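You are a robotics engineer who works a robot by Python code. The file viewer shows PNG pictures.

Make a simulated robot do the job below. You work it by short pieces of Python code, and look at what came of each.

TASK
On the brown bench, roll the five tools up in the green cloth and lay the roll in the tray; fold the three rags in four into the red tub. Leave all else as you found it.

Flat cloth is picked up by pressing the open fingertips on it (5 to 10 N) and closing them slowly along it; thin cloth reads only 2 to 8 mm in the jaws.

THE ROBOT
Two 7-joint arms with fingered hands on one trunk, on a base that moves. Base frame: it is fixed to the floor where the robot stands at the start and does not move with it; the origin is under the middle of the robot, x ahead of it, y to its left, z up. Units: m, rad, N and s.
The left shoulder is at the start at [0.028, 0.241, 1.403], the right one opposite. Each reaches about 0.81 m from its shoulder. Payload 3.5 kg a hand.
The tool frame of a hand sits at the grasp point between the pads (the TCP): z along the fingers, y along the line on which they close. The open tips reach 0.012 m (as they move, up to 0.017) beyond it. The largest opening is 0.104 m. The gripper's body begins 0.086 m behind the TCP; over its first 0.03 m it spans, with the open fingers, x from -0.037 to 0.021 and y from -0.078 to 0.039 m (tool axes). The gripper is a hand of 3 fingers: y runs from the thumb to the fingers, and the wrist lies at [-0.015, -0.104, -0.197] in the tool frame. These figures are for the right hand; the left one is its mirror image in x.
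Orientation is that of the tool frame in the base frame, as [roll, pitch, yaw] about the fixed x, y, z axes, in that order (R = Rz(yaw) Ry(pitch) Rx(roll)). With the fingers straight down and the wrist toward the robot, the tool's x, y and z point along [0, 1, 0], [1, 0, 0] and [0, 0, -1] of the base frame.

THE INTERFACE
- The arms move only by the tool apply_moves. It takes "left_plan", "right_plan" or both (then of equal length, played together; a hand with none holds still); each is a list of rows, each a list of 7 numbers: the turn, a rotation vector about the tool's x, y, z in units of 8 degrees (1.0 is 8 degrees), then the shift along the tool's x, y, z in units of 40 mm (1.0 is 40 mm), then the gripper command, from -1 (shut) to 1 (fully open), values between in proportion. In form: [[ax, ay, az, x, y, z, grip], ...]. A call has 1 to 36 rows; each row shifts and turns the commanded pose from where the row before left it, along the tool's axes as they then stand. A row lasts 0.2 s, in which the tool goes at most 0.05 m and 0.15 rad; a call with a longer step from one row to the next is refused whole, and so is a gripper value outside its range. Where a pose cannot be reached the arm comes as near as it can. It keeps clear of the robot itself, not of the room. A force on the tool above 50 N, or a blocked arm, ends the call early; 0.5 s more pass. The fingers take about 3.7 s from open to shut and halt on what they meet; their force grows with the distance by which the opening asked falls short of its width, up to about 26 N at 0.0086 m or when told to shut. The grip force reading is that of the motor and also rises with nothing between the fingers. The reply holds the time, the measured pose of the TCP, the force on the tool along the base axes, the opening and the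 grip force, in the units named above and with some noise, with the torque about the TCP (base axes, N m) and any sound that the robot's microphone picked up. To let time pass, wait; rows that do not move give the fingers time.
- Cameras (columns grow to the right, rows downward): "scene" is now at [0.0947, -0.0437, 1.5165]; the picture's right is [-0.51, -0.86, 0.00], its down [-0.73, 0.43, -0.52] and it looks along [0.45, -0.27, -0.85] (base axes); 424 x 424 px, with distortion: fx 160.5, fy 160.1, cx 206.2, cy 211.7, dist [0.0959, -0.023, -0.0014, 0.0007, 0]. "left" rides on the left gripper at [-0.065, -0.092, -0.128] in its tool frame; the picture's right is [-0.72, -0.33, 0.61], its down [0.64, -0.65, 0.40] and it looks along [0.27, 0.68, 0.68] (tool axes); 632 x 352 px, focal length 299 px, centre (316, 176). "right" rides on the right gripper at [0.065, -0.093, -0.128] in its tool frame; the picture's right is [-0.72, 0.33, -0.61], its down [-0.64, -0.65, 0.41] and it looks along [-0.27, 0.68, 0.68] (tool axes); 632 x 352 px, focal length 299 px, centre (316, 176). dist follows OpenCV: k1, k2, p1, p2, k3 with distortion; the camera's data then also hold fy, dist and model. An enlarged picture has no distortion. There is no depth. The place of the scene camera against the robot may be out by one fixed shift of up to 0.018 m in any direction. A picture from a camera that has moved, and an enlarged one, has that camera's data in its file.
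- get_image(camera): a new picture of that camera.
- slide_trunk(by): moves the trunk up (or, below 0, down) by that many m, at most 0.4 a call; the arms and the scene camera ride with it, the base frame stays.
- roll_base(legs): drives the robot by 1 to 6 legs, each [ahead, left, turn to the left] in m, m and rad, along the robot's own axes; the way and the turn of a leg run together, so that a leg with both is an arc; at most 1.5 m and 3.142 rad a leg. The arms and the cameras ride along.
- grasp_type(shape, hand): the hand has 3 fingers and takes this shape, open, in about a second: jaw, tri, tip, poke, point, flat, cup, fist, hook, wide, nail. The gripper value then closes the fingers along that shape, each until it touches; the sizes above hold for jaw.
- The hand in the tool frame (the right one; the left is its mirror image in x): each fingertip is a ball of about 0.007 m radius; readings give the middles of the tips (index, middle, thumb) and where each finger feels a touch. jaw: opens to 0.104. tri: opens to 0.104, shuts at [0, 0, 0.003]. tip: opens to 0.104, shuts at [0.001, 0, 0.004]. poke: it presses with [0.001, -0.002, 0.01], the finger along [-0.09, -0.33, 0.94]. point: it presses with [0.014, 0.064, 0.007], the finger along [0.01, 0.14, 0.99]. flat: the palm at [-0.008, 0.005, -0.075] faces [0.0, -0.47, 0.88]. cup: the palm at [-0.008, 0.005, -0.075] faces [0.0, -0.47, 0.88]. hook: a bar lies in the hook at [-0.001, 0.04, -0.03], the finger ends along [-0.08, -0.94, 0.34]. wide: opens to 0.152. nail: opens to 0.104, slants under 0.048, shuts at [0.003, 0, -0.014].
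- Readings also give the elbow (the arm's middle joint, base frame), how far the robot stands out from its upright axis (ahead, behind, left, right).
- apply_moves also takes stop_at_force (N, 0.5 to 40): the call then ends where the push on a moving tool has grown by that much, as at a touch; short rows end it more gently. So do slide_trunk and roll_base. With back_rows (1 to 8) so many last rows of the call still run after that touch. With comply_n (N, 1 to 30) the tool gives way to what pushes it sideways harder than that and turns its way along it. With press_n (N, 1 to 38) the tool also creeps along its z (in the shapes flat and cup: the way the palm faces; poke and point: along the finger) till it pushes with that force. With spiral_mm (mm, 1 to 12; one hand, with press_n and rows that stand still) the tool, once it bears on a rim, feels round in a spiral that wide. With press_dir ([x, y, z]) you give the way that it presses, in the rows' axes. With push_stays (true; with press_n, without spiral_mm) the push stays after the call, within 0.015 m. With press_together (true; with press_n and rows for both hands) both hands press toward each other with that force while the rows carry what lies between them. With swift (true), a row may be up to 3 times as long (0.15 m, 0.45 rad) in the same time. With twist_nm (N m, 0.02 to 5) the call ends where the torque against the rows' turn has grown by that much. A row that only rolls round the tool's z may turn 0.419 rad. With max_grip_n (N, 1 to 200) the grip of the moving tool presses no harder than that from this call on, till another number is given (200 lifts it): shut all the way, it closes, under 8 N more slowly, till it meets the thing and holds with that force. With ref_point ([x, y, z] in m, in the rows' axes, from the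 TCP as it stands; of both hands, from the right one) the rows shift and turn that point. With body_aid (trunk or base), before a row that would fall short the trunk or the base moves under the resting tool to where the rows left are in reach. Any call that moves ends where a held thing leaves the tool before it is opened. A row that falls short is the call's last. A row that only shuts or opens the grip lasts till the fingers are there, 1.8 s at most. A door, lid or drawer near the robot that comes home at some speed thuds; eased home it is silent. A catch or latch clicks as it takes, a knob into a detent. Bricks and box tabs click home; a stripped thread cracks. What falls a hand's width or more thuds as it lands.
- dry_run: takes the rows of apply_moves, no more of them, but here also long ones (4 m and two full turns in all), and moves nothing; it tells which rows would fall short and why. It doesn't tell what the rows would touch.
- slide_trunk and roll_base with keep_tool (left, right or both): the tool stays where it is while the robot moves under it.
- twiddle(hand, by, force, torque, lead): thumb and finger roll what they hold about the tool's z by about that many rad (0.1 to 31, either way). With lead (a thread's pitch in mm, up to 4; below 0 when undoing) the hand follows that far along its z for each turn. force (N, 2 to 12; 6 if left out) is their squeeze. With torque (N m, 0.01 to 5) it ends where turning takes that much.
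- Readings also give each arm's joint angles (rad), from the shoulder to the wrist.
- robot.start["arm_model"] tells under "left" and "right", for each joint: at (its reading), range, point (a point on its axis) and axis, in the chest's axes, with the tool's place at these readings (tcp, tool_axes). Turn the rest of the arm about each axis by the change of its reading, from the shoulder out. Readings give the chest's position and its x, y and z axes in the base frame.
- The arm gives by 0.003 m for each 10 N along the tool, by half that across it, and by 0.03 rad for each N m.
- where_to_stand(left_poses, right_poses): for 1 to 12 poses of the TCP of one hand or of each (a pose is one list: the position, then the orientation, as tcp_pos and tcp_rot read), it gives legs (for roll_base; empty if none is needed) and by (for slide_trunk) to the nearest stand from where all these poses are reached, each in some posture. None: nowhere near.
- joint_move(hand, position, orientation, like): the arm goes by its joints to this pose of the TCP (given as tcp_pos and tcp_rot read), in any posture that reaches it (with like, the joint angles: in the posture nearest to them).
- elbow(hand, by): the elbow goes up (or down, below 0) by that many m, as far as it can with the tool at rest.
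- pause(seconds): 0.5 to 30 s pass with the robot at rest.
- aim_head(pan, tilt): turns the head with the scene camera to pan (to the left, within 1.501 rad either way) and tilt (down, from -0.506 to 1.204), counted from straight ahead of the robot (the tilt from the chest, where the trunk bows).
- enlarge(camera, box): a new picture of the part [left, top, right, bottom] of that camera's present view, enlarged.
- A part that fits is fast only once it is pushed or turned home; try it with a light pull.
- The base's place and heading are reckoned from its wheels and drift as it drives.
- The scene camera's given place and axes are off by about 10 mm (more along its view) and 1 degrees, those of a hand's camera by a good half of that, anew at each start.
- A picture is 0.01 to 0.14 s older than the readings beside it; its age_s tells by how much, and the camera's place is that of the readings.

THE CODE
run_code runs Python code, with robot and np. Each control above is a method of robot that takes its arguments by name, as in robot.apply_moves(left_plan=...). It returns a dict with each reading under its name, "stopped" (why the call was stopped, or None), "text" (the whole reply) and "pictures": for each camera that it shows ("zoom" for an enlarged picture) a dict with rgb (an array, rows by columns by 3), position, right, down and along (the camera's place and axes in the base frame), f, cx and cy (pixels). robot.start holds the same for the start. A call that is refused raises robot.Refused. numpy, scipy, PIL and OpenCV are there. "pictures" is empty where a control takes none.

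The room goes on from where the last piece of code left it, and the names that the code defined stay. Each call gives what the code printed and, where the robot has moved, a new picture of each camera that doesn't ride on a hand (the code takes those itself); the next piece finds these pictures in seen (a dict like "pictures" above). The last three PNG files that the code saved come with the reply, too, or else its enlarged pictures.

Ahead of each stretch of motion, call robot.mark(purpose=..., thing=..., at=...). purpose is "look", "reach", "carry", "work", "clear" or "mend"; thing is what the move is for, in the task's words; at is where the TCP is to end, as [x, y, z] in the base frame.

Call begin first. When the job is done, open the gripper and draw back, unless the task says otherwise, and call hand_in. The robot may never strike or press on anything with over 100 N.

Request:
begin()

```text
The code runs in /workdir/runs/start0.
clock: 0.0
left_tcp_pos: [0.4707, -0.0502, 1.1316]
left_tcp_rot: [-3.142, 0.005, 1.574]
left_ft_force: [0.0, 0.0, 0.0]
left_torque: [0.0, 0.0, 0.0]
left_gripper_width: 0.1037
left_grasp_force: 0.0
left_shape: jaw
left_fingertips: [[-0.0064, 0.0583, 0.0026], [0.0114, 0.059, 0.0039], [0.0004, -0.0586, 0.002]]
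left_joint angles: [0.929, -0.019, -1.061, 1.62, 0.222, -1.759, 1.096]
left_elbow: [0.274, 0.21, 1.228]
right_tcp_pos: [0.1187, -0.4848, 0.9273]
right_tcp_rot: [-3.142, 0.002, 1.573]
right_ft_force: [0.0, 0.0, 0.0]
right_torque: [0.0, 0.0, 0.0]
right_gripper_width: 0.1037
right_grasp_force: 0.0
right_shape: jaw
right_fingertips: [[0.0062, 0.0585, 0.0035], [-0.011, 0.0593, 0.0036], [-0.0005, -0.0591, 0.0027]]
right_joint angles: [-0.777, 0.12, 0.887, 1.918, 1.175, -1.004, -0.944]
right_elbow: [-0.172, -0.299, 1.183]
trunk travel left (down, up): [-0.498, 0.257]
robot x, y, heading: [-0.0002, 0.0037, 0.001]
stands out: [0.55, 0.25, 0.3, 0.55]
chest position: [0.0084, -0.0001, 1.4034]
chest axes: [[0.9997, 0.0, -0.0234], [0.0, 1.0, 0.0], [0.0234, 0.0, 0.9997]]
head pan, tilt: [-0.534, 1.019]
at 0 s; pictures: scene
```

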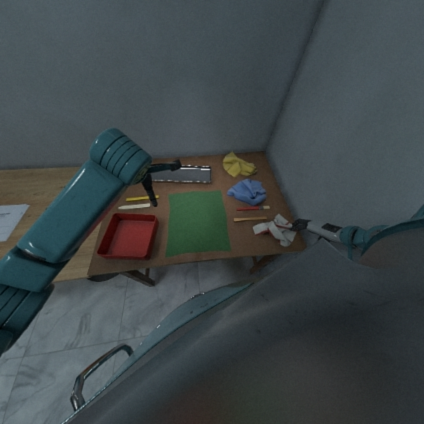

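```python
import numpy as np, cv2, json
from PIL import Image
print(robot.start.keys())
print({k:v for k,v in robot.start['pictures']['scene'].items() if k!='rgb'})
print(robot.start['arm_model'])
r=robot.enlarge(camera='scene',box=[80,120,320,300])
print(r['text'])
print({k:v for k,v in r['pictures']['zoom'].items() if k!='rgb'}, r['pictures']['zoom']['rgb'].shape)
Image.fromarray(r['pictures']['zoom']['rgb']).save('z.png')
for c in ['left','right']:
    r=robot.get_image(camera=c)
    Image.fromarray(r['pictures'][c]['rgb']).save(c+'.png')
```

```text
dict_keys(['stopped', 'text', 'clock', 'left_tcp_pos', 'left_tcp_rot', 'left_ft_force', 'left_torque', 'left_gripper_width', 'left_grasp_force', 'left_shape', 'left_fingertips', 'left_joint angles', 'left_elbow', 'right_tcp_pos', 'right_tcp_rot', 'right_ft_force', 'right_torque', 'right_gripper_width', 'right_grasp_force', 'right_shape', 'right_fingertips', 'right_joint angles', 'right_elbow', 'trunk travel left (down, up)', 'robot x, y, heading', 'stands out', 'chest position', 'chest axes', 'head pan, tilt', 'pictures', 'arm_model'])
{'position': array([ 0.0947, -0.0437,  1.5165]), 'right': array([-0.5087, -0.861 ,  0.    ]), 'down': array([-0.7332,  0.4331, -0.5243]), 'along': array([ 0.4514, -0.2667, -0.8515]), 'f': 160.5, 'cx': 206.2, 'cy': 211.7, 'fy': 160.1, 'dist': array([ 0.0959, -0.023 , -0.0014,  0.0007,  0.    ]), 'model': 'radial', 'age_s': 0.037}
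{'left': {'at': [0.92817, -0.01972, -1.06064, 1.61914, 0.22078, -1.75947, 1.09554], 'range': [[-1.15192, 2.96706], [-0.40143, 2.56563], [-2.56563, 2.56563], [0.03491, 2.51327], [-2.86234, 2.86234], [-2.00713, 2.00713], [-3.00197, 3.00197]], 'point': [[0.02, 0.1735, 0.0], [0.02, 0.2405, 0.0], [0.0924, 0.2387, -0.0542], [0.2694, 0.2095, -0.1692], [0.3141, 0.1302, -0.1476], [0.3595, -0.0346, -0.0662], [0.3936, -0.0347, -0.1094]], 'axis': [[0.0, -1.0, 0.0], [0.5994, 0.0, 0.8005], [-0.8003, 0.0197, 0.5992], [-0.5307, -0.4882, -0.6928], [-0.2399, 0.8705, -0.4297], [-0.6959, -0.4628, -0.5491], [-0.6199, 0.0011, 0.7847]], 'slides': [False, False, False, False, False, False, False], 'tcp': [0.4685, -0.0502, -0.2609], 'tool_axes': [[-0.004, 1.0, -0.0045], [0.9997, 0.0041, 0.0228], [0.0228, -0.0045, -0.9997]]}, 'right': {'at': [-0.77702, 0.1213, 0.88628, 1.91759, 1.17513, -1.00304, -0.94352], 'range': [[-1.15192, 2.96706], [-0.40143, 2.56563], [-2.56563, 2.56563], [0.03491, 2.51327], [-2.86234, 2.86234], [-2.00713, 2.00713], [-3.00197, 3.00197]], 'point': [[0.02, -0.1735, 0.0], [0.02, -0.2405, 0.0], [-0.043, -0.2515, -0.064], [-0.1751, -0.2991, -0.2243], [-0.1245, -0.3706, -0.2572], [0.0123, -0.4998, -0.2787], [0.0464, -0.4998, -0.3218]], 'axis': [[0.0, -1.0, 0.0], [-0.713, 0.0, 0.7011], [-0.696, -0.1209, -0.7078], [-0.4987, -0.6277, 0.5977], [0.7224, -0.6821, -0.1136], [-0.6342, -0.588, -0.502], [0.6208, -0.0003, -0.784]], 'slides': [False, False, False, False, False, False, False], 'tcp': [0.1214, -0.4848, -0.4734], 'tool_axes': [[-0.0009, 1.0, -0.0011], [0.9997, 0.0009, 0.024], [0.024, -0.001, -0.9997]]}}
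1.84 times; it has an f, cx and cy of its own
{'position': array([ 0.0947, -0.0437,  1.5165]), 'right': array([-0.5087, -0.861 ,  0.    ]), 'down': array([-0.7332,  0.4331, -0.5243]), 'along': array([ 0.4514, -0.2667, -0.8515]), 'f': 295.8, 'cx': 222.4, 'cy': 214.6, 'age_s': 0.037} (424, 424, 3)
at 0 s; pictures: z.png, left.png, right.png
```

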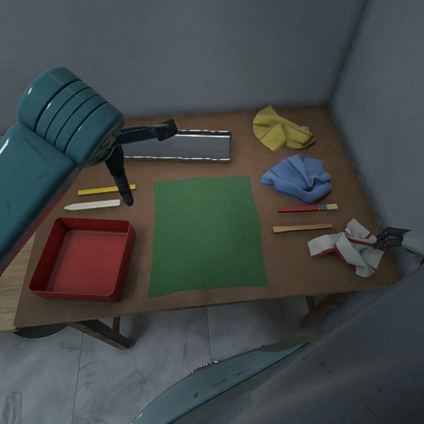

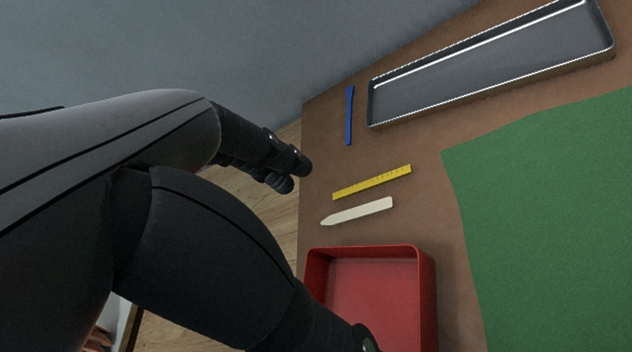

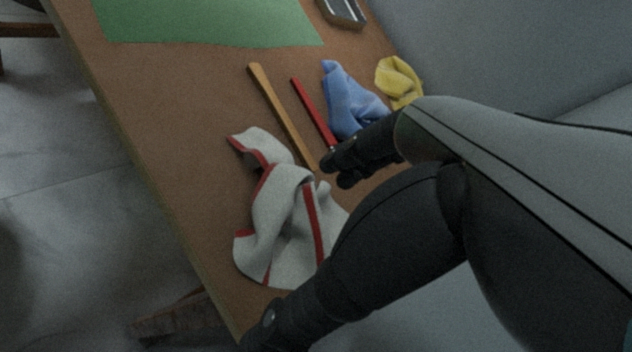

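```python
from scipy.spatial.transform import Rotation as Rot
np.set_printoptions(precision=4,suppress=True,linewidth=150)
def ray(p,u,v):
    x=(u-p['cx'])/p['f']; y=(v-p['cy'])/p.get('fy',p['f'])
    if p.get('dist') is not None and np.any(p['dist']):
        K=np.array([[p['f'],0,p['cx']],[0,p.get('fy',p['f']),p['cy']],[0,0,1]])
        x,y=cv2.undistortPoints(np.array([[[u,v]]],float),K,np.array(p['dist']))[0,0]
    d=np.array(p['along'])+x*np.array(p['right'])+y*np.array(p['down'])
    return np.array(p['position']),d/np.linalg.norm(d)
def hit(p,u,v,z):
    o,d=ray(p,u,v); return o+d*(z-o[2])/d[2]
def proj(p,P):
    P=np.atleast_2d(P)-np.array(p['position'])
    c=np.stack([P@p['right'],P@p['down'],P@p['along']],1)
    x=c[:,0]/c[:,2]; y=c[:,1]/c[:,2]
    if p.get('dist') is not None and np.any(p['dist']):
        k1,k2,p1,p2,k3=p['dist']; r2=x*x+y*y; g=1+k1*r2+k2*r2**2+k3*r2**3
        x,y=x*g+2*p1*x*y+p2*(r2+2*x*x), y*g+p1*(r2+2*y*y)+2*p2*x*y
    u=p['f']*x+p['cx']; v=p.get('fy',p['f'])*y+p['cy']
    u[c[:,2]<=0.01]=-1e4
    return np.stack([u,v],1)
def tri(*obs):
    A=np.zeros((3,3));b=np.zeros(3); rs=[ray(*o) for o in obs]
    for o,d in rs:
        M=np.eye(3)-np.outer(d,d);A+=M;b+=M@o
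    X=np.linalg.solve(A,b)
    return X,[np.linalg.norm(np.cross(X-o,d)) for o,d in rs]
def img(c): return robot.get_image(camera=c)['pictures'][c]
def zoom(c,box): return robot.enlarge(camera=c,box=[int(b) for b in box])['pictures']['zoom']
def save(p,name,s=2,gain=1.0):
    a=p['rgb'] if isinstance(p,dict) else p
    a=np.clip(a.astype(float)*gain,0,255).astype(np.uint8)
    if s!=1: a=cv2.resize(a,None,fx=s,fy=s,interpolation=cv2.INTER_CUBIC)
    Image.fromarray(a).save(name)
L0=img('left');R0=img('right');S0=img('scene')
Z1=zoom('scene',[80,150,200,290]);Z2=zoom('scene',[150,170,250,270]);Z3=zoom('scene',[205,140,320,265])
save(Z1,'z1.png',2,1.5);save(Z2,'z2.png',2,1.5);save(Z3,'z3.png',2,1.5)
for p in (L0,R0): print({k:v for k,v in p.items() if k!='rgb'})
```

```text
{'position': array([ 0.3784, -0.1143,  1.2593]), 'right': array([-0.3235, -0.7242, -0.609 ]), 'down': array([-0.6547,  0.636 , -0.4085]), 'along': array([ 0.6832,  0.2666, -0.6798]), 'f': 298.7, 'cx': 316.0, 'cy': 176.0, 'age_s': 0.027}
{'position': array([ 0.0248, -0.4191,  1.0559]), 'right': array([ 0.3253, -0.7176,  0.6158]), 'down': array([-0.6521, -0.6419, -0.4035]), 'along': array([ 0.6849, -0.2703, -0.6767]), 'f': 298.7, 'cx': 316.0, 'cy': 176.0, 'age_s': 0.035}
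at 0 s; pictures: z1.png, z2.png, z3.png
```

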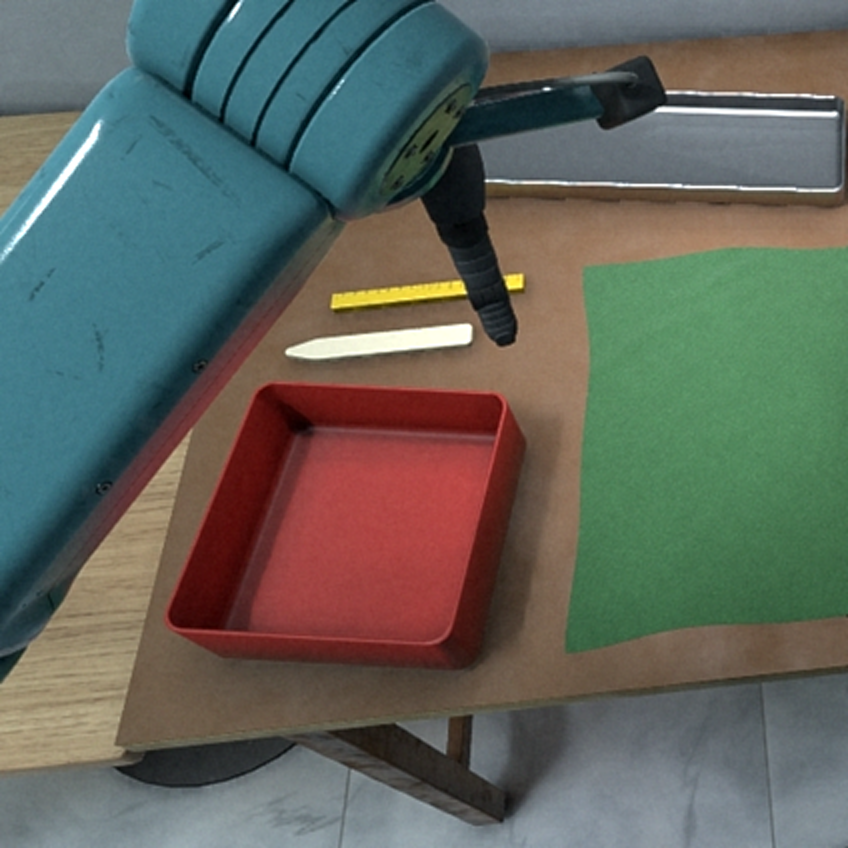

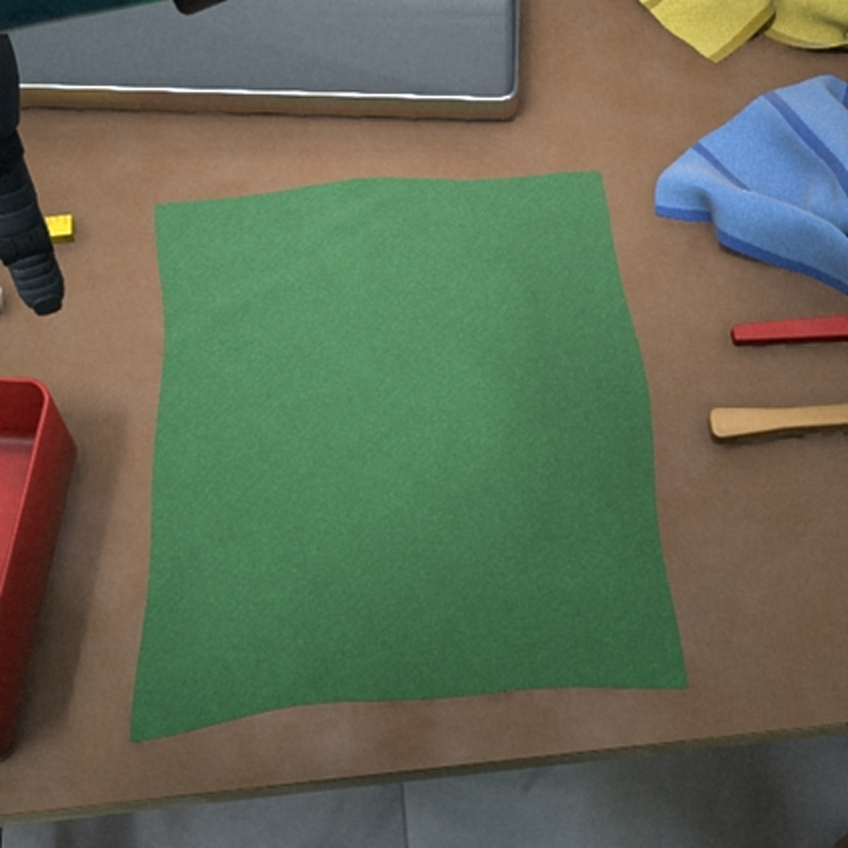

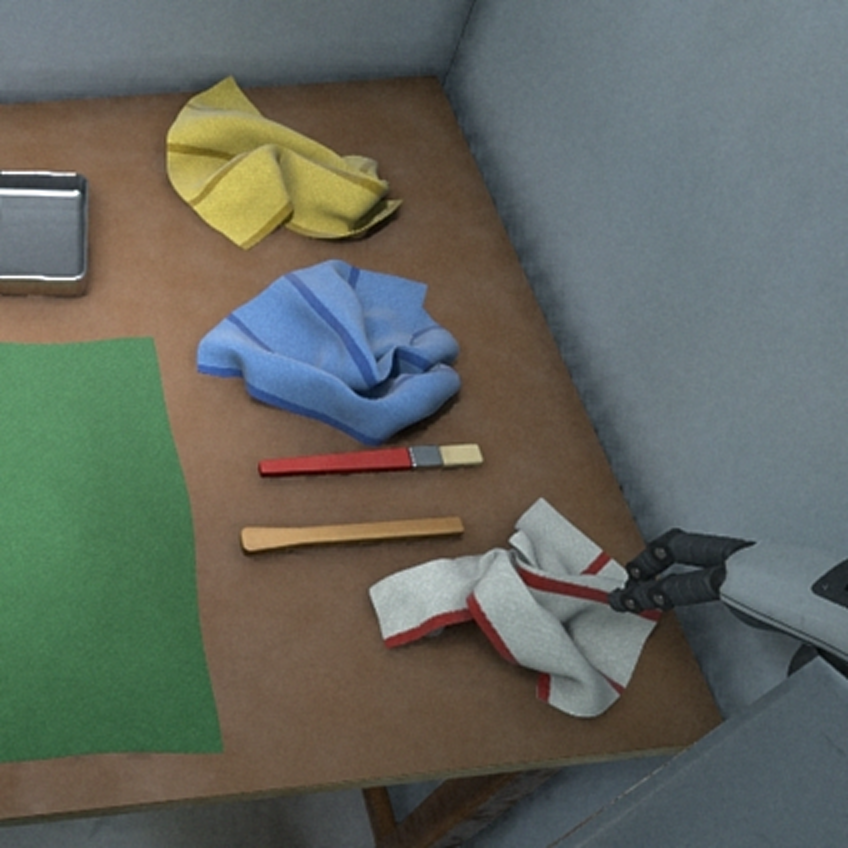

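```python
def h(u,v): return ((u+.5)/2-.5,(v+.5)/2-.5)
print(tri((L0,441,152),(Z2,*h(156,205))))
print(tri((R0,107,41),(Z2,*h(688,688))))
print(tri((R0,324,45),(Z2,*h(600,171))))
print(tri((L0,321,223),(Z1,*h(286,352))))
print(tri((L0,333,198),(Z1,*h(333,302))))
```

```text
(array([ 0.7166, -0.1576,  0.7545]), [np.float64(0.006006009354099884), np.float64(0.006006009354099971)])
(array([ 0.2421, -0.2654,  0.7852]), [np.float64(0.0026630105065317275), np.float64(0.0026630105065318624)])
(array([ 0.5663, -0.4219,  0.7872]), [np.float64(0.002153553139819131), np.float64(0.0021535531398190347)])
(array([0.7615, 0.1219, 0.7589]), [np.float64(0.0014805793208177746), np.float64(0.00148057932081765)])
(array([0.7914, 0.0681, 0.763 ]), [np.float64(0.0015958630073184385), np.float64(0.0015958630073183982)])
at 0 s; pictures: none, as the robot has not moved
```

```python
Zall=zoom('scene',[70,130,320,300])
ZT=0.772
for n,(p,u,v) in dict(nl=(Z1,*h(117,744)),nr=(Z3,*h(727,730)),fr=(Z3,*h(438,78)),n1=(Z2,*h(0,815)),n2=(Z2,*h(847,722)),f1=(Z3,*h(0,104)),l1=(Z1,*h(190,435))).items():
    print(n,hit(p,u,v,ZT))
for n,(p,u,v) in dict(fl=(Z2,*h(156,205)),fr=(Z2,*h(600,171)),nr=(Z2,*h(688,688)),nl=(Z2,*h(131,741))).items():
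    print('cloth',n,hit(p,u,v,ZT))
```

```text
nl [0.4761 0.3143 0.772 ]
nr [ 0.0771 -0.5793  0.772 ]
fr [ 0.7102 -0.8661  0.772 ]
n1 [0.3713 0.0853 0.772 ]
n2 [ 0.1826 -0.3316  0.772 ]
f1 [ 0.9041 -0.4597  0.772 ]
l1 [0.7087 0.2128 0.772 ]
cloth fl [ 0.7044 -0.1495  0.772 ]
cloth fr [ 0.5747 -0.4274  0.772 ]
cloth nr [ 0.2425 -0.2677  0.772 ]
cloth nl [0.3724 0.0102 0.772 ]
at 0 s; pictures: 011_zoom.png
```

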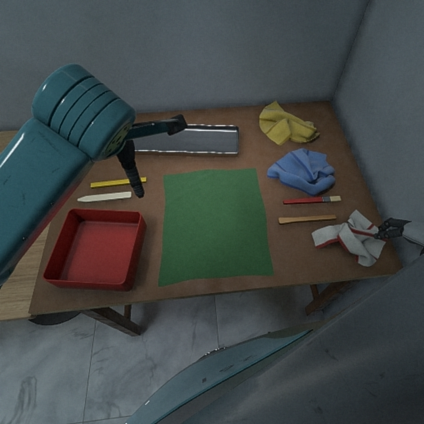

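```python
import time
TH=-0.422
EA=np.array([np.cos(TH),np.sin(TH),0]);EB=np.array([-np.sin(TH),np.cos(TH),0]);EZ=np.array([0,0,1.])
BM=np.stack([EA,EB,EZ],1)
def W(a,b=None,z=None):
    if b is None: return BM@np.array(a,float)
    return BM@np.array([a,b,z],float)
def B(P): return BM.T@np.array(P,float)
def top(p,a0,a1,b0,b1,z=None,res=0.001,grid=0.05,gain=1.4):
    z=ZT if z is None else z
    aa=np.arange(a1,a0,-res);bb=np.arange(b1,b0,-res)
    A,Bb=np.meshgrid(aa,bb,indexing='ij')
    P=A.reshape(-1,1)*EA+Bb.reshape(-1,1)*EB+z*EZ
    ps=p if isinstance(p,list) else [p]
    out=np.zeros((*A.shape,3),np.uint8)
    for q in ps:
        uv=proj(q,P).astype(np.float32).reshape(*A.shape,2)
        o=cv2.remap(q['rgb'],uv[...,0],uv[...,1],cv2.INTER_CUBIC)
        H,Wd=q['rgb'].shape[:2]
        m=(uv[...,0]>=1)&(uv[...,0]<Wd-2)&(uv[...,1]>=1)&(uv[...,1]<H-2)
        out[m]=o[m]
    out=np.clip(out*float(gain),0,255).astype(np.uint8)
    if grid:
        ov=out.copy()
        for a in np.arange(np.ceil(a0/grid-1e-6)*grid,a1,grid):
            y=int(round((a1-a)/res)); cv2.line(ov,(0,y),(out.shape[1],y),(255,255,255),1)
        for b in np.arange(np.ceil(b0/grid-1e-6)*grid,b1,grid):
            x=int(round((b1-b)/res)); cv2.line(ov,(x,0),(x,out.shape[0]),(255,255,255),1)
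        out=cv2.addWeighted(ov,0.25,out,0.75,0)
        for a in np.arange(np.ceil(a0/grid-1e-6)*grid,a1,grid):
            y=int(round((a1-a)/res)); cv2.putText(out,'%.2f'%a,(2,y-2),cv2.FONT_HERSHEY_SIMPLEX,0.4,(255,255,0),1)
        for b in np.arange(np.ceil(b0/grid-1e-6)*grid,b1,grid):
            x=int(round((b1-b)/res)); cv2.putText(out,'%.2f'%b,(x-16,12),cv2.FONT_HERSHEY_SIMPLEX,0.4,(255,255,0),1)
    return out
save(top([Zall,Z1,Z2,Z3],0.25,1.05,-0.55,0.55),'t.png',1)
save(top(L0,0.4,1.05,-0.3,0.55),'tl.png',1)
save(top(R0,0.25,1.05,-0.55,0.2),'tr.png',1)
```

```text
at 0 s; pictures: t.png, tl.png, tr.png
```

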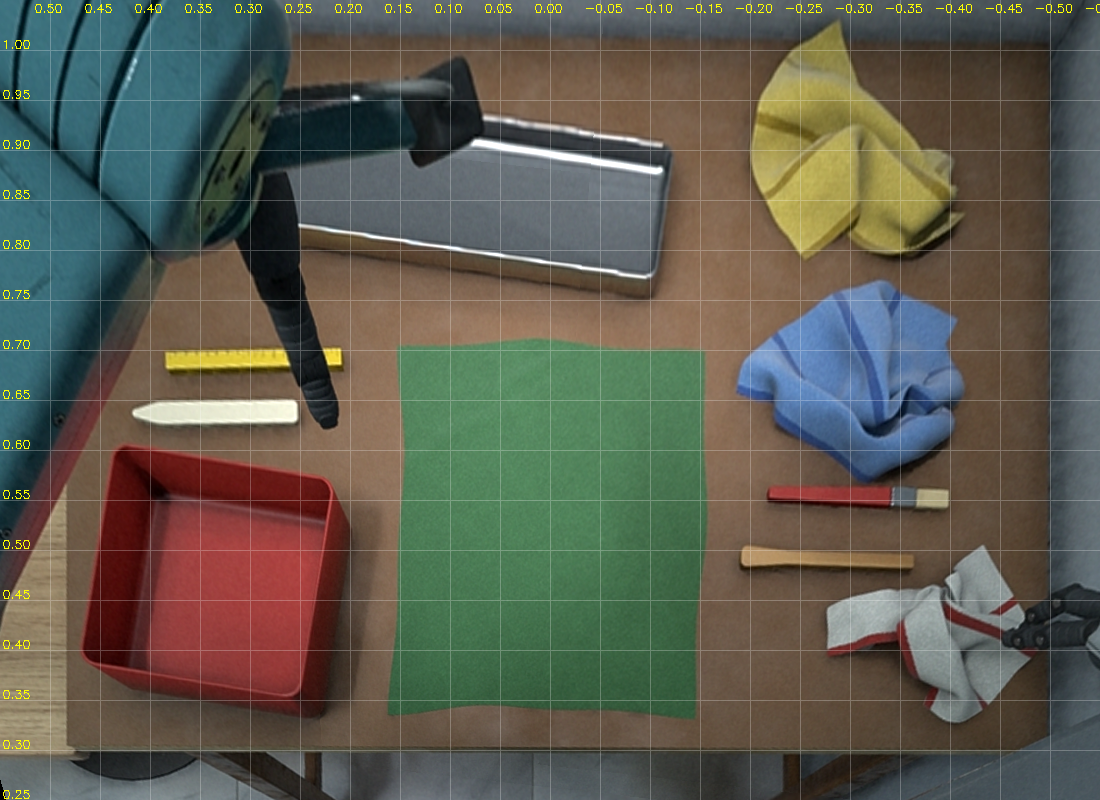

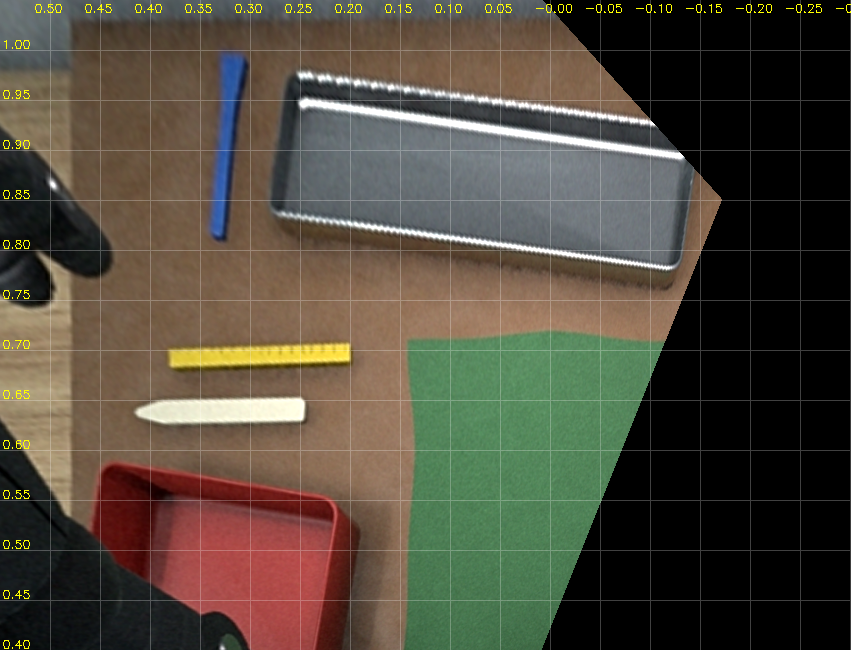

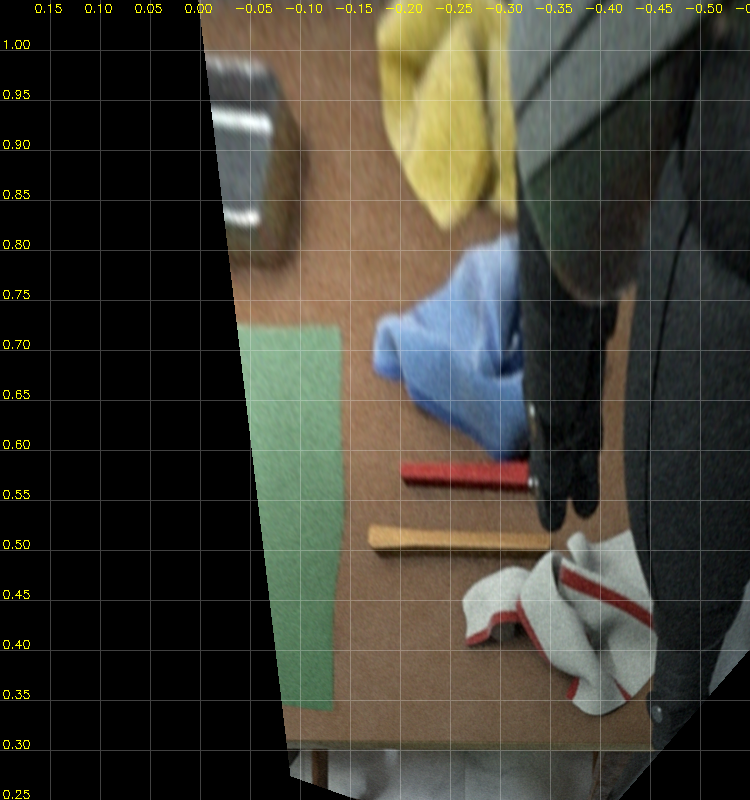

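```python
za=zoom('left',[305,70,455,240]); zb=zoom('right',[210,40,440,200]); zc=zoom('scene',[222,195,282,235])
save(za,'z1.png',2,1.3);save(zb,'z2.png',2,1.3);save(zc,'z3.png',2,1.5)
def Rdown(yaw=0.,pitch=0.,roll=0.):
    # in bench axes; yaw about z (0: tool y along a); pitch about b (+: fingers point back toward robot); roll about a
    R0=np.array([[0,1,0],[1,0,0],[0,0,-1.]]).T
    return Rot.from_euler('z',yaw).as_matrix()@Rot.from_euler('x',roll).as_matrix()@Rot.from_euler('y',pitch).as_matrix()@R0
def pose(a,b,z,R): return list(W(a,b,z))+list(Rot.from_matrix(BM@R).as_euler('xyz'))
D=np.radians
r=robot.where_to_stand(left_poses=[pose(0.69,0.29,ZT,Rdown()),pose(0.64,0.33,ZT,Rdown()),pose(0.89,0.32,ZT,Rdown(D(-80))),pose(0.40,0.0,ZT,Rdown())],
  right_poses=[pose(0.55,-0.31,ZT,Rdown()),pose(0.49,-0.27,ZT,Rdown()),pose(0.40,0,ZT,Rdown())])
print(r['text'])
r=robot.where_to_stand(left_poses=[pose(0.69,0.29,ZT,Rdown()),pose(0.64,0.33,ZT,Rdown()),pose(0.40,0.0,ZT,Rdown())],
  right_poses=[pose(0.55,-0.31,ZT,Rdown()),pose(0.49,-0.27,ZT,Rdown()),pose(0.40,0,ZT,Rdown())])
print(r['text'])
```

```text
legs: None
by: None
legs: [[0.075, 0.075, 0.0], [0.0, 0.0, -0.524]]
by: -0.3
at 0 s; pictures: scene, z1.png, z2.png, z3.png
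```

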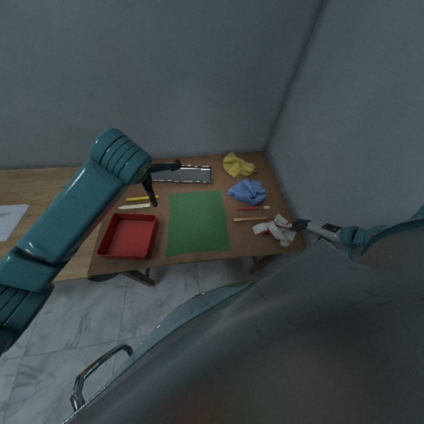

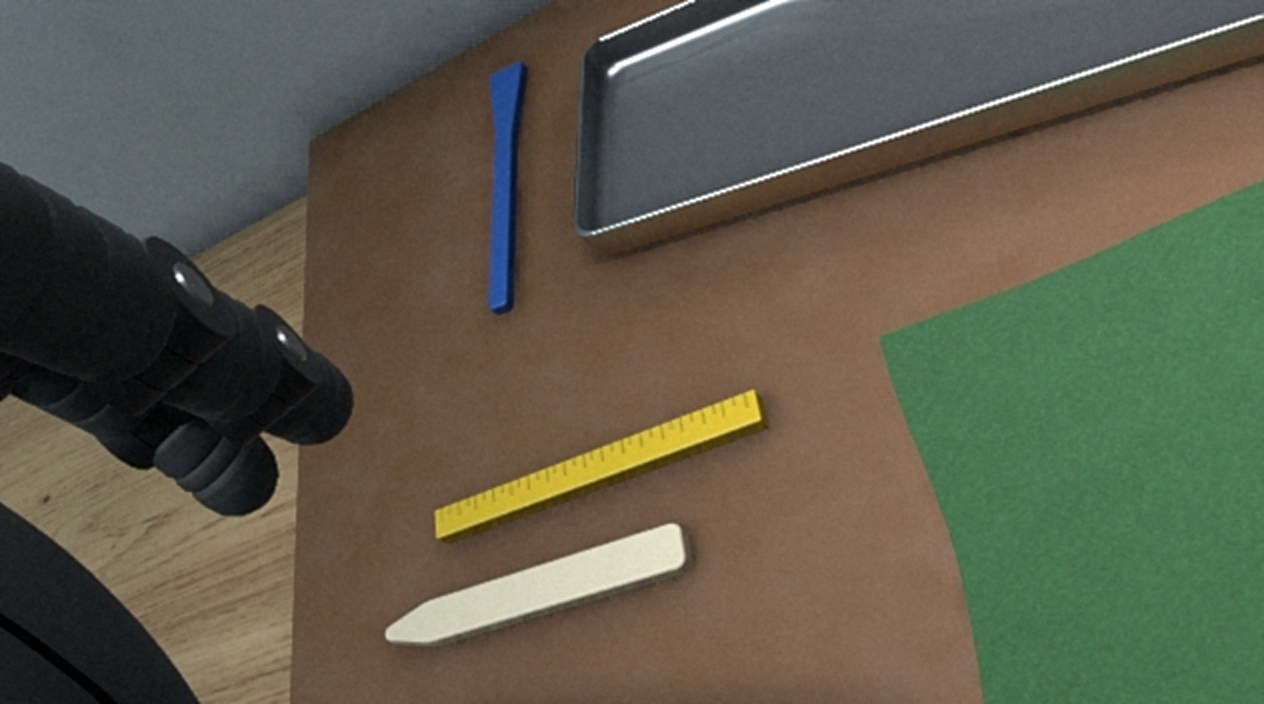

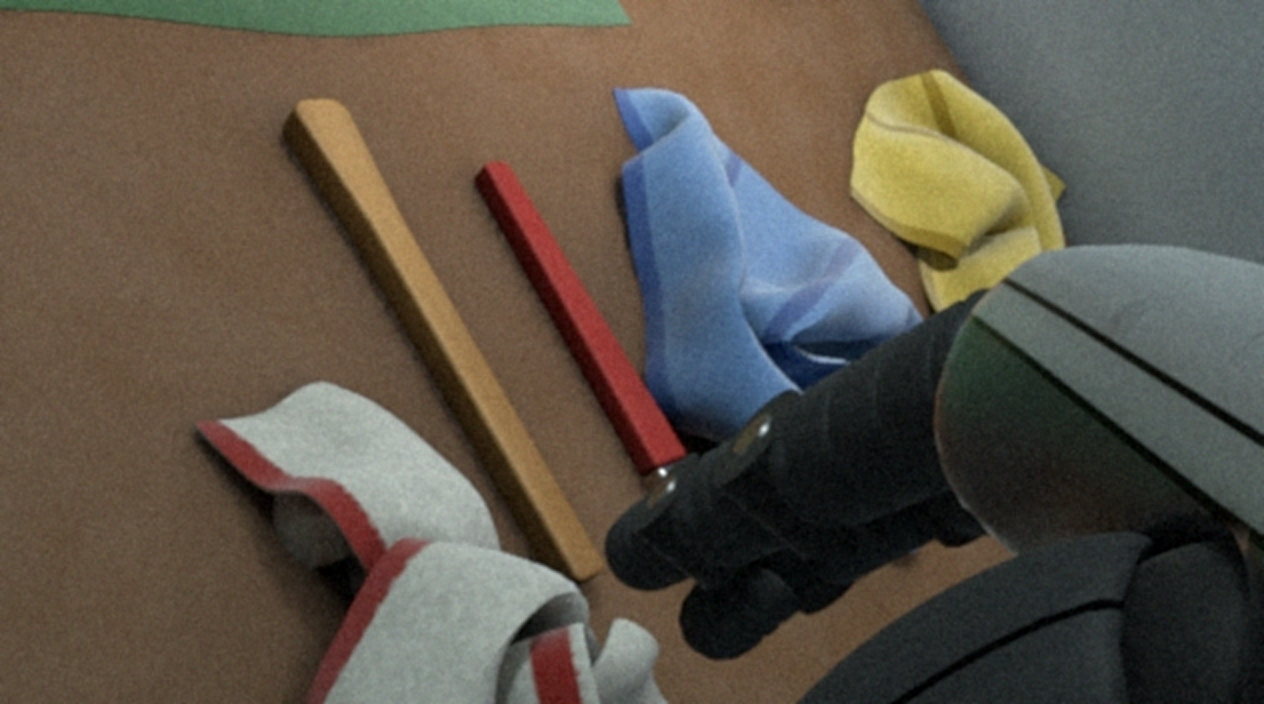

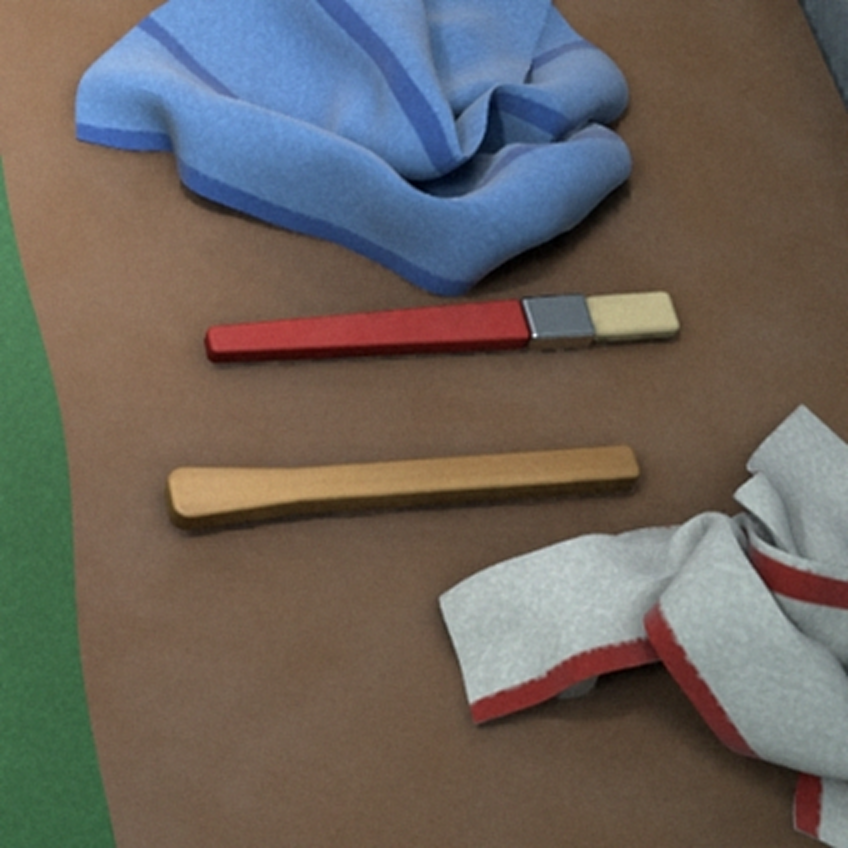

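```python
def q(l=None,rr=None,name=''):
    kw={}
    if l: kw['left_poses']=l
    if rr: kw['right_poses']=rr
    r=robot.where_to_stand(**kw); print(name,r['text'].replace('\n',' '))
for yaw in (-90,90):
  for a in (0.84,0.89):
    for p in (0,-20,-40):
        q([pose(a,0.325,ZT,Rdown(D(yaw)) if p==0 else Rot.from_euler('y',D(p)).as_matrix()@Rdown(D(yaw)))],None,f'blue {yaw} {a} {p}')
for a in (0.7,0.8,0.85):
    q([pose(a,0.15,ZT,Rdown())],[pose(a,-0.05,ZT,Rdown())],f'both {a}')
q(None,[pose(0.81,-0.26,ZT,Rdown())],'yellow')
q(None,[pose(0.81,-0.26,ZT,Rdown(0,D(-30)))],'yellow tilt')
print(Rdown(0,D(-30)))
```

```text
blue -90 0.84 0 legs: [[0.225, 0.0, 0.0], [0.0, 0.0, -1.047]] by: -0.3
blue -90 0.84 -20 legs: [[0.225, 0.0, 0.0], [0.0, 0.0, -1.047]] by: -0.3
blue -90 0.84 -40 legs: [[0.15, 0.0, 0.0], [0.0, 0.0, -1.047]] by: -0.3
blue -90 0.89 0 legs: [[0.225, 0.0, 0.0], [0.0, 0.0, -1.047]] by: -0.3
blue -90 0.89 -20 legs: [[0.225, 0.0, 0.0], [0.0, 0.0, -1.047]] by: -0.3
blue -90 0.89 -40 legs: [[0.225, 0.0, 0.0], [0.0, 0.0, -1.047]] by: -0.3
blue 90 0.84 0 legs: [[0.15, -0.075, 0.0], [0.0, 0.0, -1.047]] by: -0.3
blue 90 0.84 -20 legs: [[0.15, -0.15, 0.0], [0.0, 0.0, -0.524]] by: -0.3
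blue 90 0.84 -40 legs: [[0.15, -0.075, 0.0], [0.0, 0.0, -0.524]] by: -0.3
blue 90 0.89 0 legs: [[0.225, 0.0, 0.0], [0.0, 0.0, -1.047]] by: -0.3
blue 90 0.89 -20 legs: [[0.15, -0.075, 0.0], [0.0, 0.0, -1.047]] by: -0.3
blue 90 0.89 -40 legs: [[0.15, -0.15, 0.0], [0.0, 0.0, -0.524]] by: -0.3
both 0.7 legs: [[0.15, -0.075, 0.0]] by: -0.3
both 0.8 legs: [[0.15, -0.15, 0.0], [0.0, 0.0, -0.262]] by: -0.3
both 0.85 legs: [[0.15, -0.15, 0.0], [0.0, 0.0, -0.262]] by: -0.3
yellow legs: [[0.075, -0.075, 0.0]] by: -0.3
yellow tilt legs: [] by: -0.4
[[ 0.     0.866  0.5  ]
 [ 1.     0.     0.   ]
 [ 0.     0.5   -0.866]]
at 0 s; pictures: scene
```

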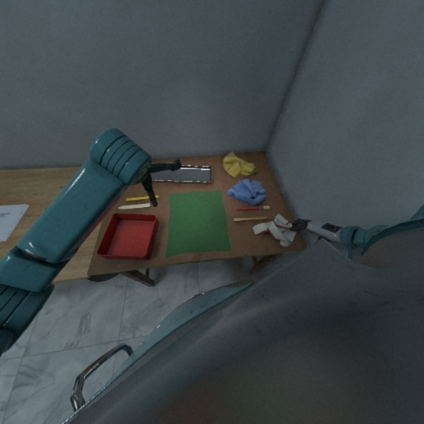

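```python
ST=dict(robot.start)
def upd(r):
    for k,v in r.items():
        if k not in('pictures',): ST[k]=v
    return r
def cur(hand):
    return B(ST[hand+'_tcp_pos']), BM.T@Rot.from_euler('xyz',ST[hand+'_tcp_rot']).as_matrix()
def rows_from(P0,R0,seq):
    rows=[]
    for P,R,g in seq:
        rv=Rot.from_matrix(R0.T@R).as_rotvec()/np.radians(8)
        sh=R0.T@(np.array(P)-P0)/0.04
        rows.append([*map(float,rv),*map(float,sh),float(g)])
        P0,R0=np.array(P,float),R
    return rows
P0,R0=cur('left')
for x in (0.6,0.66,0.7,0.75,0.8,0.9):
    r=robot.dry_run(left_plan=rows_from(P0,R0,[(B([x,0.24,ZT]),BM.T@Rdown(),1)]))
    print(x,r['text'])
```

```text
0.6 left hand would fall short: row 1 (row 1: the arm is stretched; short by 0.078 m and 0.0 rad; the last pose is in reach with the trunk moved by -0.15 m; with body_aid the robot looks for a place from which the rows are in reach)
left fingertips at the last pose, as now bent (base frame): [[0.657, 0.234, 0.769], [0.658, 0.251, 0.768], [0.54, 0.24, 0.77]]
0.66 left hand would fall short: row 1 (row 1: the arm is stretched; short by 0.139 m and 0.0 rad; the last pose is in reach with the trunk moved by -0.2 m; with body_aid the robot looks for a place from which the rows are in reach)
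left fingertips at the last pose, as now bent (base frame): [[0.717, 0.234, 0.769], [0.718, 0.251, 0.768], [0.6, 0.24, 0.77]]
0.7 left hand would fall short: row 1 (row 1: the arm is stretched; short by 0.179 m and 0.0 rad; the last pose is in reach with the trunk moved by -0.3 m; with body_aid the robot looks for a place from which the rows are in reach)
left fingertips at the last pose, as now bent (base frame): [[0.757, 0.235, 0.769], [0.758, 0.252, 0.768], [0.64, 0.24, 0.77]]
0.75 left hand would fall short: row 1 (row 1: the arm is stretched; short by 0.228 m and 0.0 rad; the last pose is in reach with the trunk moved by -0.35 m; with body_aid the robot looks for a place from which the rows are in reach)
left fingertips at the last pose, as now bent (base frame): [[0.807, 0.235, 0.769], [0.808, 0.252, 0.768], [0.69, 0.24, 0.77]]
0.8 left hand would fall short: row 1 (row 1: the arm is stretched; short by 0.275 m and 0.0 rad; the last pose is in reach with the trunk moved by -0.45 m; with body_aid the robot looks for a place from which the rows are in reach)
left fingertips at the last pose, as now bent (base frame): [[0.857, 0.235, 0.769], [0.858, 0.252, 0.768], [0.74, 0.24, 0.77]]
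0.9 left hand would fall short: row 1 (row 1: the arm is stretched; short by 0.369 m and 0.0 rad; no clear posture reaches the last pose from here; it does with the base 0.2 m ahead and 0.0 to the left and the trunk moved by -0.3; with body_aid the robot looks for a place from which the rows are in reach)
left fingertips at the last pose, as now bent (base frame): [[0.957, 0.235, 0.769], [0.958, 0.252, 0.768], [0.84, 0.241, 0.77]]
at 0 s; pictures: scene
```

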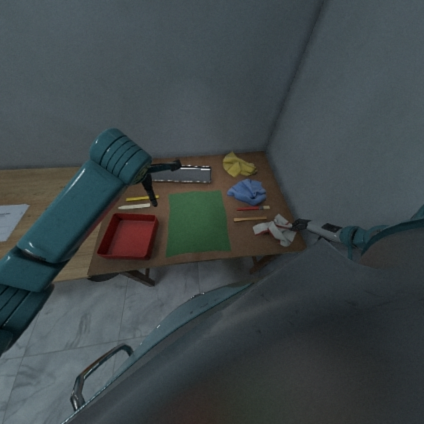

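```python
from scipy.spatial.transform import Slerp
GR={'left':1.0,'right':1.0}
def G(w): return float(np.clip(w/0.052-1,-1,1))
def show(r,hands=('left','right')):
    if r.get('stopped'): print('STOPPED',r['stopped'])
    for hd in hands:
        P,R=cur(hd)
        print(hd,'P',P,'z',R[:,2].round(2),'y',R[:,1].round(2),'w',ST[hd+'_gripper_width'],'gf',ST[hd+'_grasp_force'],'F',B(ST[hd+'_ft_force']).round(1),'elb',B(ST[hd+'_elbow']).round(3))
    print('t',ST['clock'],'chest',B(ST['chest position']))
def path(P0,R0,g0,wps,v=0.04,w=0.13,ns=None):
    # wps: (P,R,g[,n]); straight pieces
    seq=[]
    for i,wp in enumerate(wps):
        P,R,g=wp[:3]
        P=P0 if P is None else np.array(P,float); R=R0 if R is None else R; g=g0 if g is None else g
        n=max(1,int(np.ceil(np.linalg.norm(P-P0)/v-1e-9)),int(np.ceil(Rot.from_matrix(R0.T@R).magnitude()/w-1e-9)))
        if len(wp)>3: n=max(n,wp[3])
        if ns is not None: n=ns[i]
        rv=Rot.from_matrix(R0.T@R).as_rotvec()
        for k in range(1,n+1):
            t=k/n
            seq.append((P0+(P-P0)*t,R0@Rot.from_rotvec(rv*t).as_matrix(),g))
        P0,R0,g0=P,R,g
    return seq
def counts(hand,wps,v,w):
    P0,R0=cur(hand);g0=GR[hand];ns=[]
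    for wp in wps:
        s=path(P0,R0,g0,[wp],v,w);ns.append(len(s));P0,R0,g0=s[-1]
    return ns
def mk(left=None,right=None,v=0.04,w=0.13):
    d={k:x for k,x in(('left',left),('right',right)) if x is not None}
    ns=None
    if len(d)==2:
        ns=[max(a,b) for a,b in zip(counts('left',left,v,w),counts('right',right,v,w))]
    out={};seqs={}
    for hd,wps in d.items():
        P0,R0=cur(hd);seqs[hd]=path(P0,R0,GR[hd],wps,v,w,ns)
        out[hd+'_plan']=rows_from(P0,R0,seqs[hd])
    return out,seqs
def dry(left=None,right=None,v=0.04,w=0.13):
    out,seqs=mk(left,right,v,w)
    t=robot.dry_run(**out)['text']
    print('n',len(list(out.values())[0]),'\n'.join(l for l in t.split('\n') if 'fingertips at' not in l))
    return 'fall short' not in t
LAST={}
def go(left=None,right=None,v=0.04,w=0.13,quiet=False,**kw):
    out,seqs=mk(left,right,v,w)
    n=len(list(out.values())[0]); t0=time.time()
    for i in range(0,n,36):
        r=upd(robot.apply_moves(**{k:x[i:i+36] for k,x in out.items()},**kw))
        for hd in seqs: GR[hd]=seqs[hd][min(i+35,n-1)][2]
        if r['stopped']: break
    LAST['r']=r
    extra=[l for l in r['text'].split('\n') if l.split(':')[0] not in robot.start and l.strip()]
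    if extra and not quiet: print('NOTE',extra)
    if not quiet: show(r,tuple(seqs)); print('wall %.1f'%(time.time()-t0))
    return r
def mark(p,thing,at): robot.mark(purpose=p,thing=thing,at=[float(x) for x in W(at)])
print('feet',B(hit(Z1,*h(490,820),0)),B(hit(Z1,*h(230,775),0.02)))
Rrel=BM.T@Rdown()
Lw=[(B([0.56,0.28,1.19]),Rrel,G(0.045))]
Rw=[(B([0.30,-0.40,1.08]),Rrel,G(0.045)),(B([0.42,-0.32,1.19]),Rrel,None)]
Lw=[(B([0.53,0.14,1.17]),Rrel,G(0.045))]+Lw
if dry(Lw,Rw):
    mark('reach','the five tools',B([0.42,-0.32,1.19]))
    r=go(Lw,Rw); print(r['text'])
```

```text
feet [0.3495 0.4323 0.    ] [0.4473 0.7984 0.02  ]
n 12 every row is in reach
NOTE ["left joints allow a turn about the tool's z of: [1.745, -2.094]", "right joints allow a turn about the tool's z of: [2.094, -3.665]"]
left P [0.3958 0.4847 1.1902] z [ 0. -0. -1.] y [0.91 0.41 0.  ] w 0.0448 gf 0.0 F [ 0.2 -0.5 -0.4] elb [0.038 0.485 1.279]
right P [ 0.5142 -0.1213  1.1908] z [ 0. -0. -1.] y [ 0.91  0.41 -0.  ] w 0.0452 gf 0.1 F [-0.9 -0.5  0.3] elb [ 0.304 -0.345  1.201]
t 3.0 chest [0.0076 0.003  1.4032]
wall 2.0
clock: 3.0
left_tcp_pos: [0.5596, 0.2801, 1.1902]
left_tcp_rot: [3.14, 0.005, 1.574]
left_ft_force: [0.0, -0.6, -0.4]
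left_torque: [0.08, -0.05, 0.04]
left_gripper_width: 0.0448
left_grasp_force: 0.0
left_shape: jaw
left_fingertips: [[-0.0061, 0.0285, 0.0032], [0.0115, 0.0302, 0.0034], [-0.0004, -0.0301, 0.0029]]
left_joint angles: [0.955, 0.724, -0.668, 1.679, 0.744, -1.473, 0.571]
left_elbow: [0.233, 0.427, 1.279]
right_tcp_pos: [0.4194, -0.3213, 1.1908]
right_tcp_rot: [-3.14, 0.004, 1.569]
right_ft_force: [-1.0, -0.1, 0.3]
right_torque: [0.0, -0.12, -0.01]
right_gripper_width: 0.0452
right_grasp_force: 0.1
right_shape: jaw
right_fingertips: [[0.0061, 0.0287, 0.0039], [-0.0109, 0.0283, 0.0037], [-0.0004, -0.0299, 0.0031]]
right_joint angles: [0.386, 0.721, -0.019, 2.25, 0.7, -1.801, 0.45]
right_elbow: [0.136, -0.439, 1.201]
left joints allow a turn about the tool's z of: [1.745, -2.094]
right joints allow a turn about the tool's z of: [2.094, -3.665]
trunk travel left (down, up): [-0.498, 0.257]
robot x, y, heading: [-0.0002, 0.0037, 0.001]
stands out: [0.62, 0.24, 0.5, 0.52]
chest position: [0.0082, -0.0004, 1.4032]
chest axes: [[0.9997, -0.0001, -0.0233], [0.0001, 1.0, 0.0003], [0.0233, -0.0003, 0.9997]]
head pan, tilt: [-0.534, 1.019]
at 3 s; pictures: scene
```

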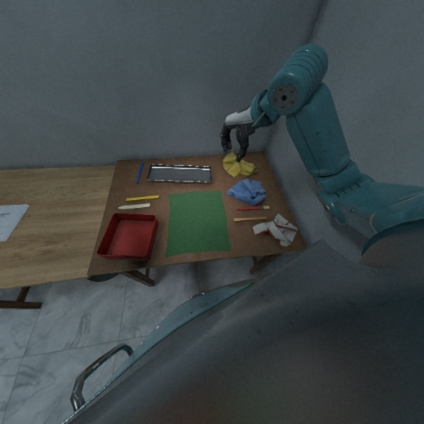

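```python
A_S=[zoom('scene',[70,130,320,300]),zoom('scene',[80,140,200,290]),zoom('scene',[150,150,260,270]),zoom('scene',[205,140,320,265])]
A_L=img('left');A_R=img('right')
save(top(A_S,0.25,1.05,-0.55,0.55),'t.png',1)
mark('reach','the five tools',[0.47,-0.25,0.92])
r=upd(robot.roll_base(legs=[[0.064,0.055,-0.423]])); show(r); print(r['robot x, y, heading'],r['stands out'])
if not r['stopped']:
    r=upd(robot.aim_head(pan=0.0,tilt=0.92))
    r=upd(robot.slide_trunk(by=-0.26)); show(r); print(r['text'])
```

```text
left P [0.6101 0.3472 1.1904] z [ 0. -0. -1.] y [1.   0.01 0.  ] w 0.0452 gf 0.1 F [ 0.3 -0.4  0. ] elb [0.283 0.493 1.279]
right P [ 0.4725 -0.254   1.1906] z [ 0. -0. -1.] y [1. 0. 0.] w 0.0452 gf 0.0 F [-0.3 -0.1 -0.1] elb [ 0.188 -0.373  1.2  ]
t 4.8 chest [0.0599 0.0651 1.4033]
[0.074, 0.0391, -0.417] [0.62, 0.24, 0.5, 0.51]
left P [0.6105 0.3474 0.9308] z [ 0.01 -0.   -1.  ] y [1.   0.01 0.01] w 0.0452 gf 0.0 F [1.1 0.2 0.4] elb [0.309 0.496 0.978]
right P [ 0.473  -0.2537  0.9314] z [ 0. -0. -1.] y [1. 0. 0.] w 0.0452 gf 0.0 F [0.1 0.3 0.2] elb [ 0.195 -0.413  0.962]
t 9.9 chest [0.1178 0.0659 1.1433]
clock: 9.9
left_tcp_pos: [0.6992, 0.0669, 0.9308]
left_tcp_rot: [3.136, 0.005, 1.155]
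left_ft_force: [1.1, -0.3, 0.4]
left_torque: [0.06, 0.17, -0.01]
left_gripper_width: 0.0452
left_grasp_force: 0.0
left_shape: jaw
left_fingertips: [[-0.0061, 0.0285, 0.0032], [0.0115, 0.0302, 0.0034], [-0.0004, -0.0301, 0.0029]]
left_joint angles: [0.895, 0.716, -0.424, 1.953, 0.675, -1.651, 0.569]
left_elbow: [0.485, 0.326, 0.978]
right_tcp_pos: [0.3276, -0.4252, 0.9314]
right_tcp_rot: [3.138, 0.002, 1.152]
right_ft_force: [0.2, 0.2, 0.2]
right_torque: [-0.04, 0.04, -0.01]
right_gripper_width: 0.0452
right_grasp_force: 0.0
right_shape: jaw
right_fingertips: [[0.0061, 0.0287, 0.0039], [-0.0109, 0.0283, 0.0037], [-0.0004, -0.0299, 0.0031]]
right_joint angles: [0.337, 0.904, 0.099, 2.461, 0.841, -1.74, 0.618]
right_elbow: [0.009, -0.457, 0.962]
trunk travel left (down, up): [-0.237, 0.517]
robot x, y, heading: [0.0743, 0.0392, -0.419]
stands out: [0.62, 0.24, 0.51, 0.56]
chest position: [0.1345, 0.0119, 1.1433]
chest axes: [[0.8983, -0.3995, -0.1832], [0.4063, 0.9137, 0.0], [0.1674, -0.0745, 0.9831]]
head pan, tilt: [-0.002, 0.92]
at 10 s; pictures: scene, t.png
```

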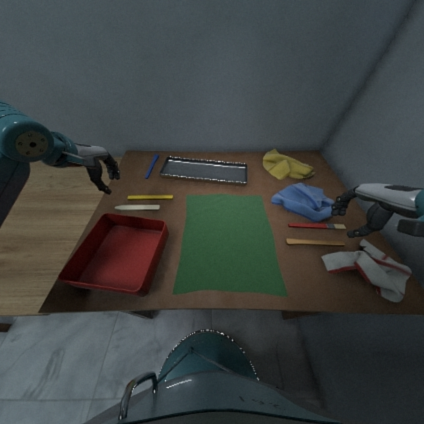

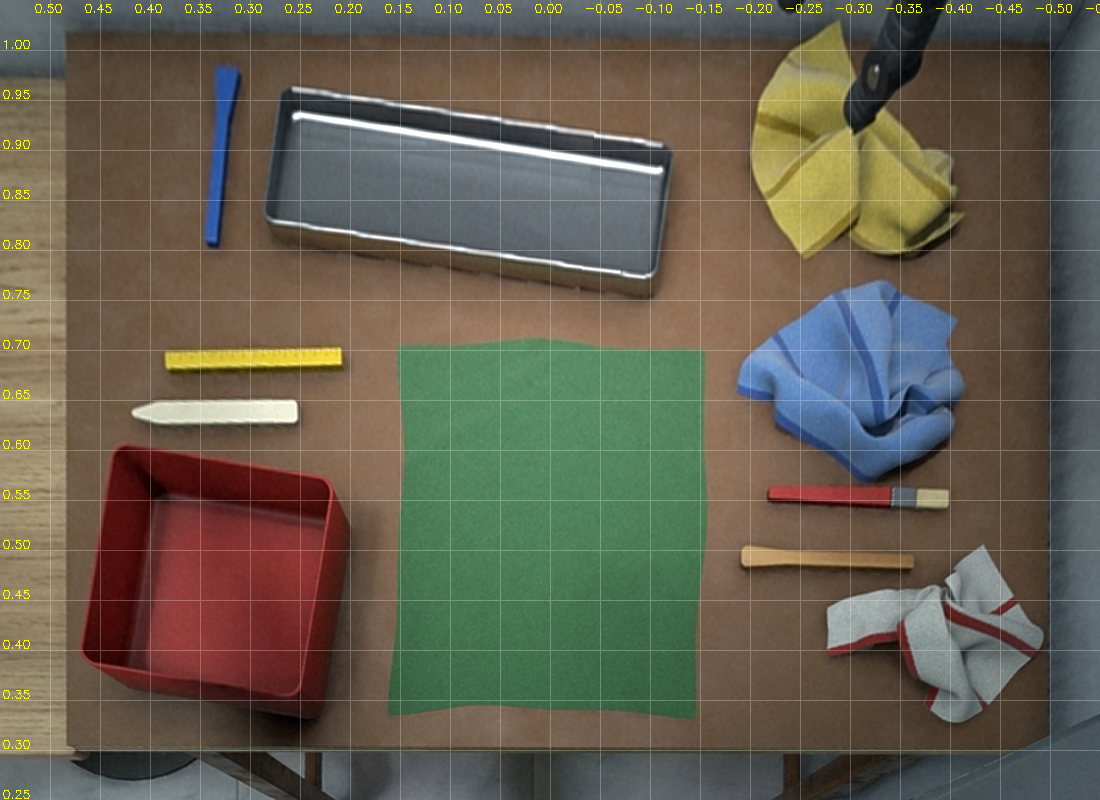

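```python
S1=img('scene');L1=img('left');R1=img('right')
B_S=[zoom('scene',[0,100,424,424]),zoom('scene',[50,140,200,300]),zoom('scene',[160,150,300,310]),zoom('scene',[255,140,424,315])]
save(B_S[0],'z1.png',2,1.8);save(L1,'left.png',2,1.2);save(R1,'right.png',2,1.2)
print({k:v for k,v in S1.items() if k!='rgb'})
```

```text
{'position': array([ 0.2473, -0.0385,  1.262 ]), 'right': array([-0.4079, -0.913 ,  0.    ]), 'down': array([-0.7259,  0.3243, -0.6065]), 'along': array([ 0.5538, -0.2474, -0.795 ]), 'f': 160.5, 'cx': 206.2, 'cy': 211.7, 'fy': 160.1, 'dist': array([ 0.0959, -0.023 , -0.0014,  0.0007,  0.    ]), 'model': 'radial', 'age_s': 0.024}
at 10 s; pictures: z1.png, left.png, right.png
```

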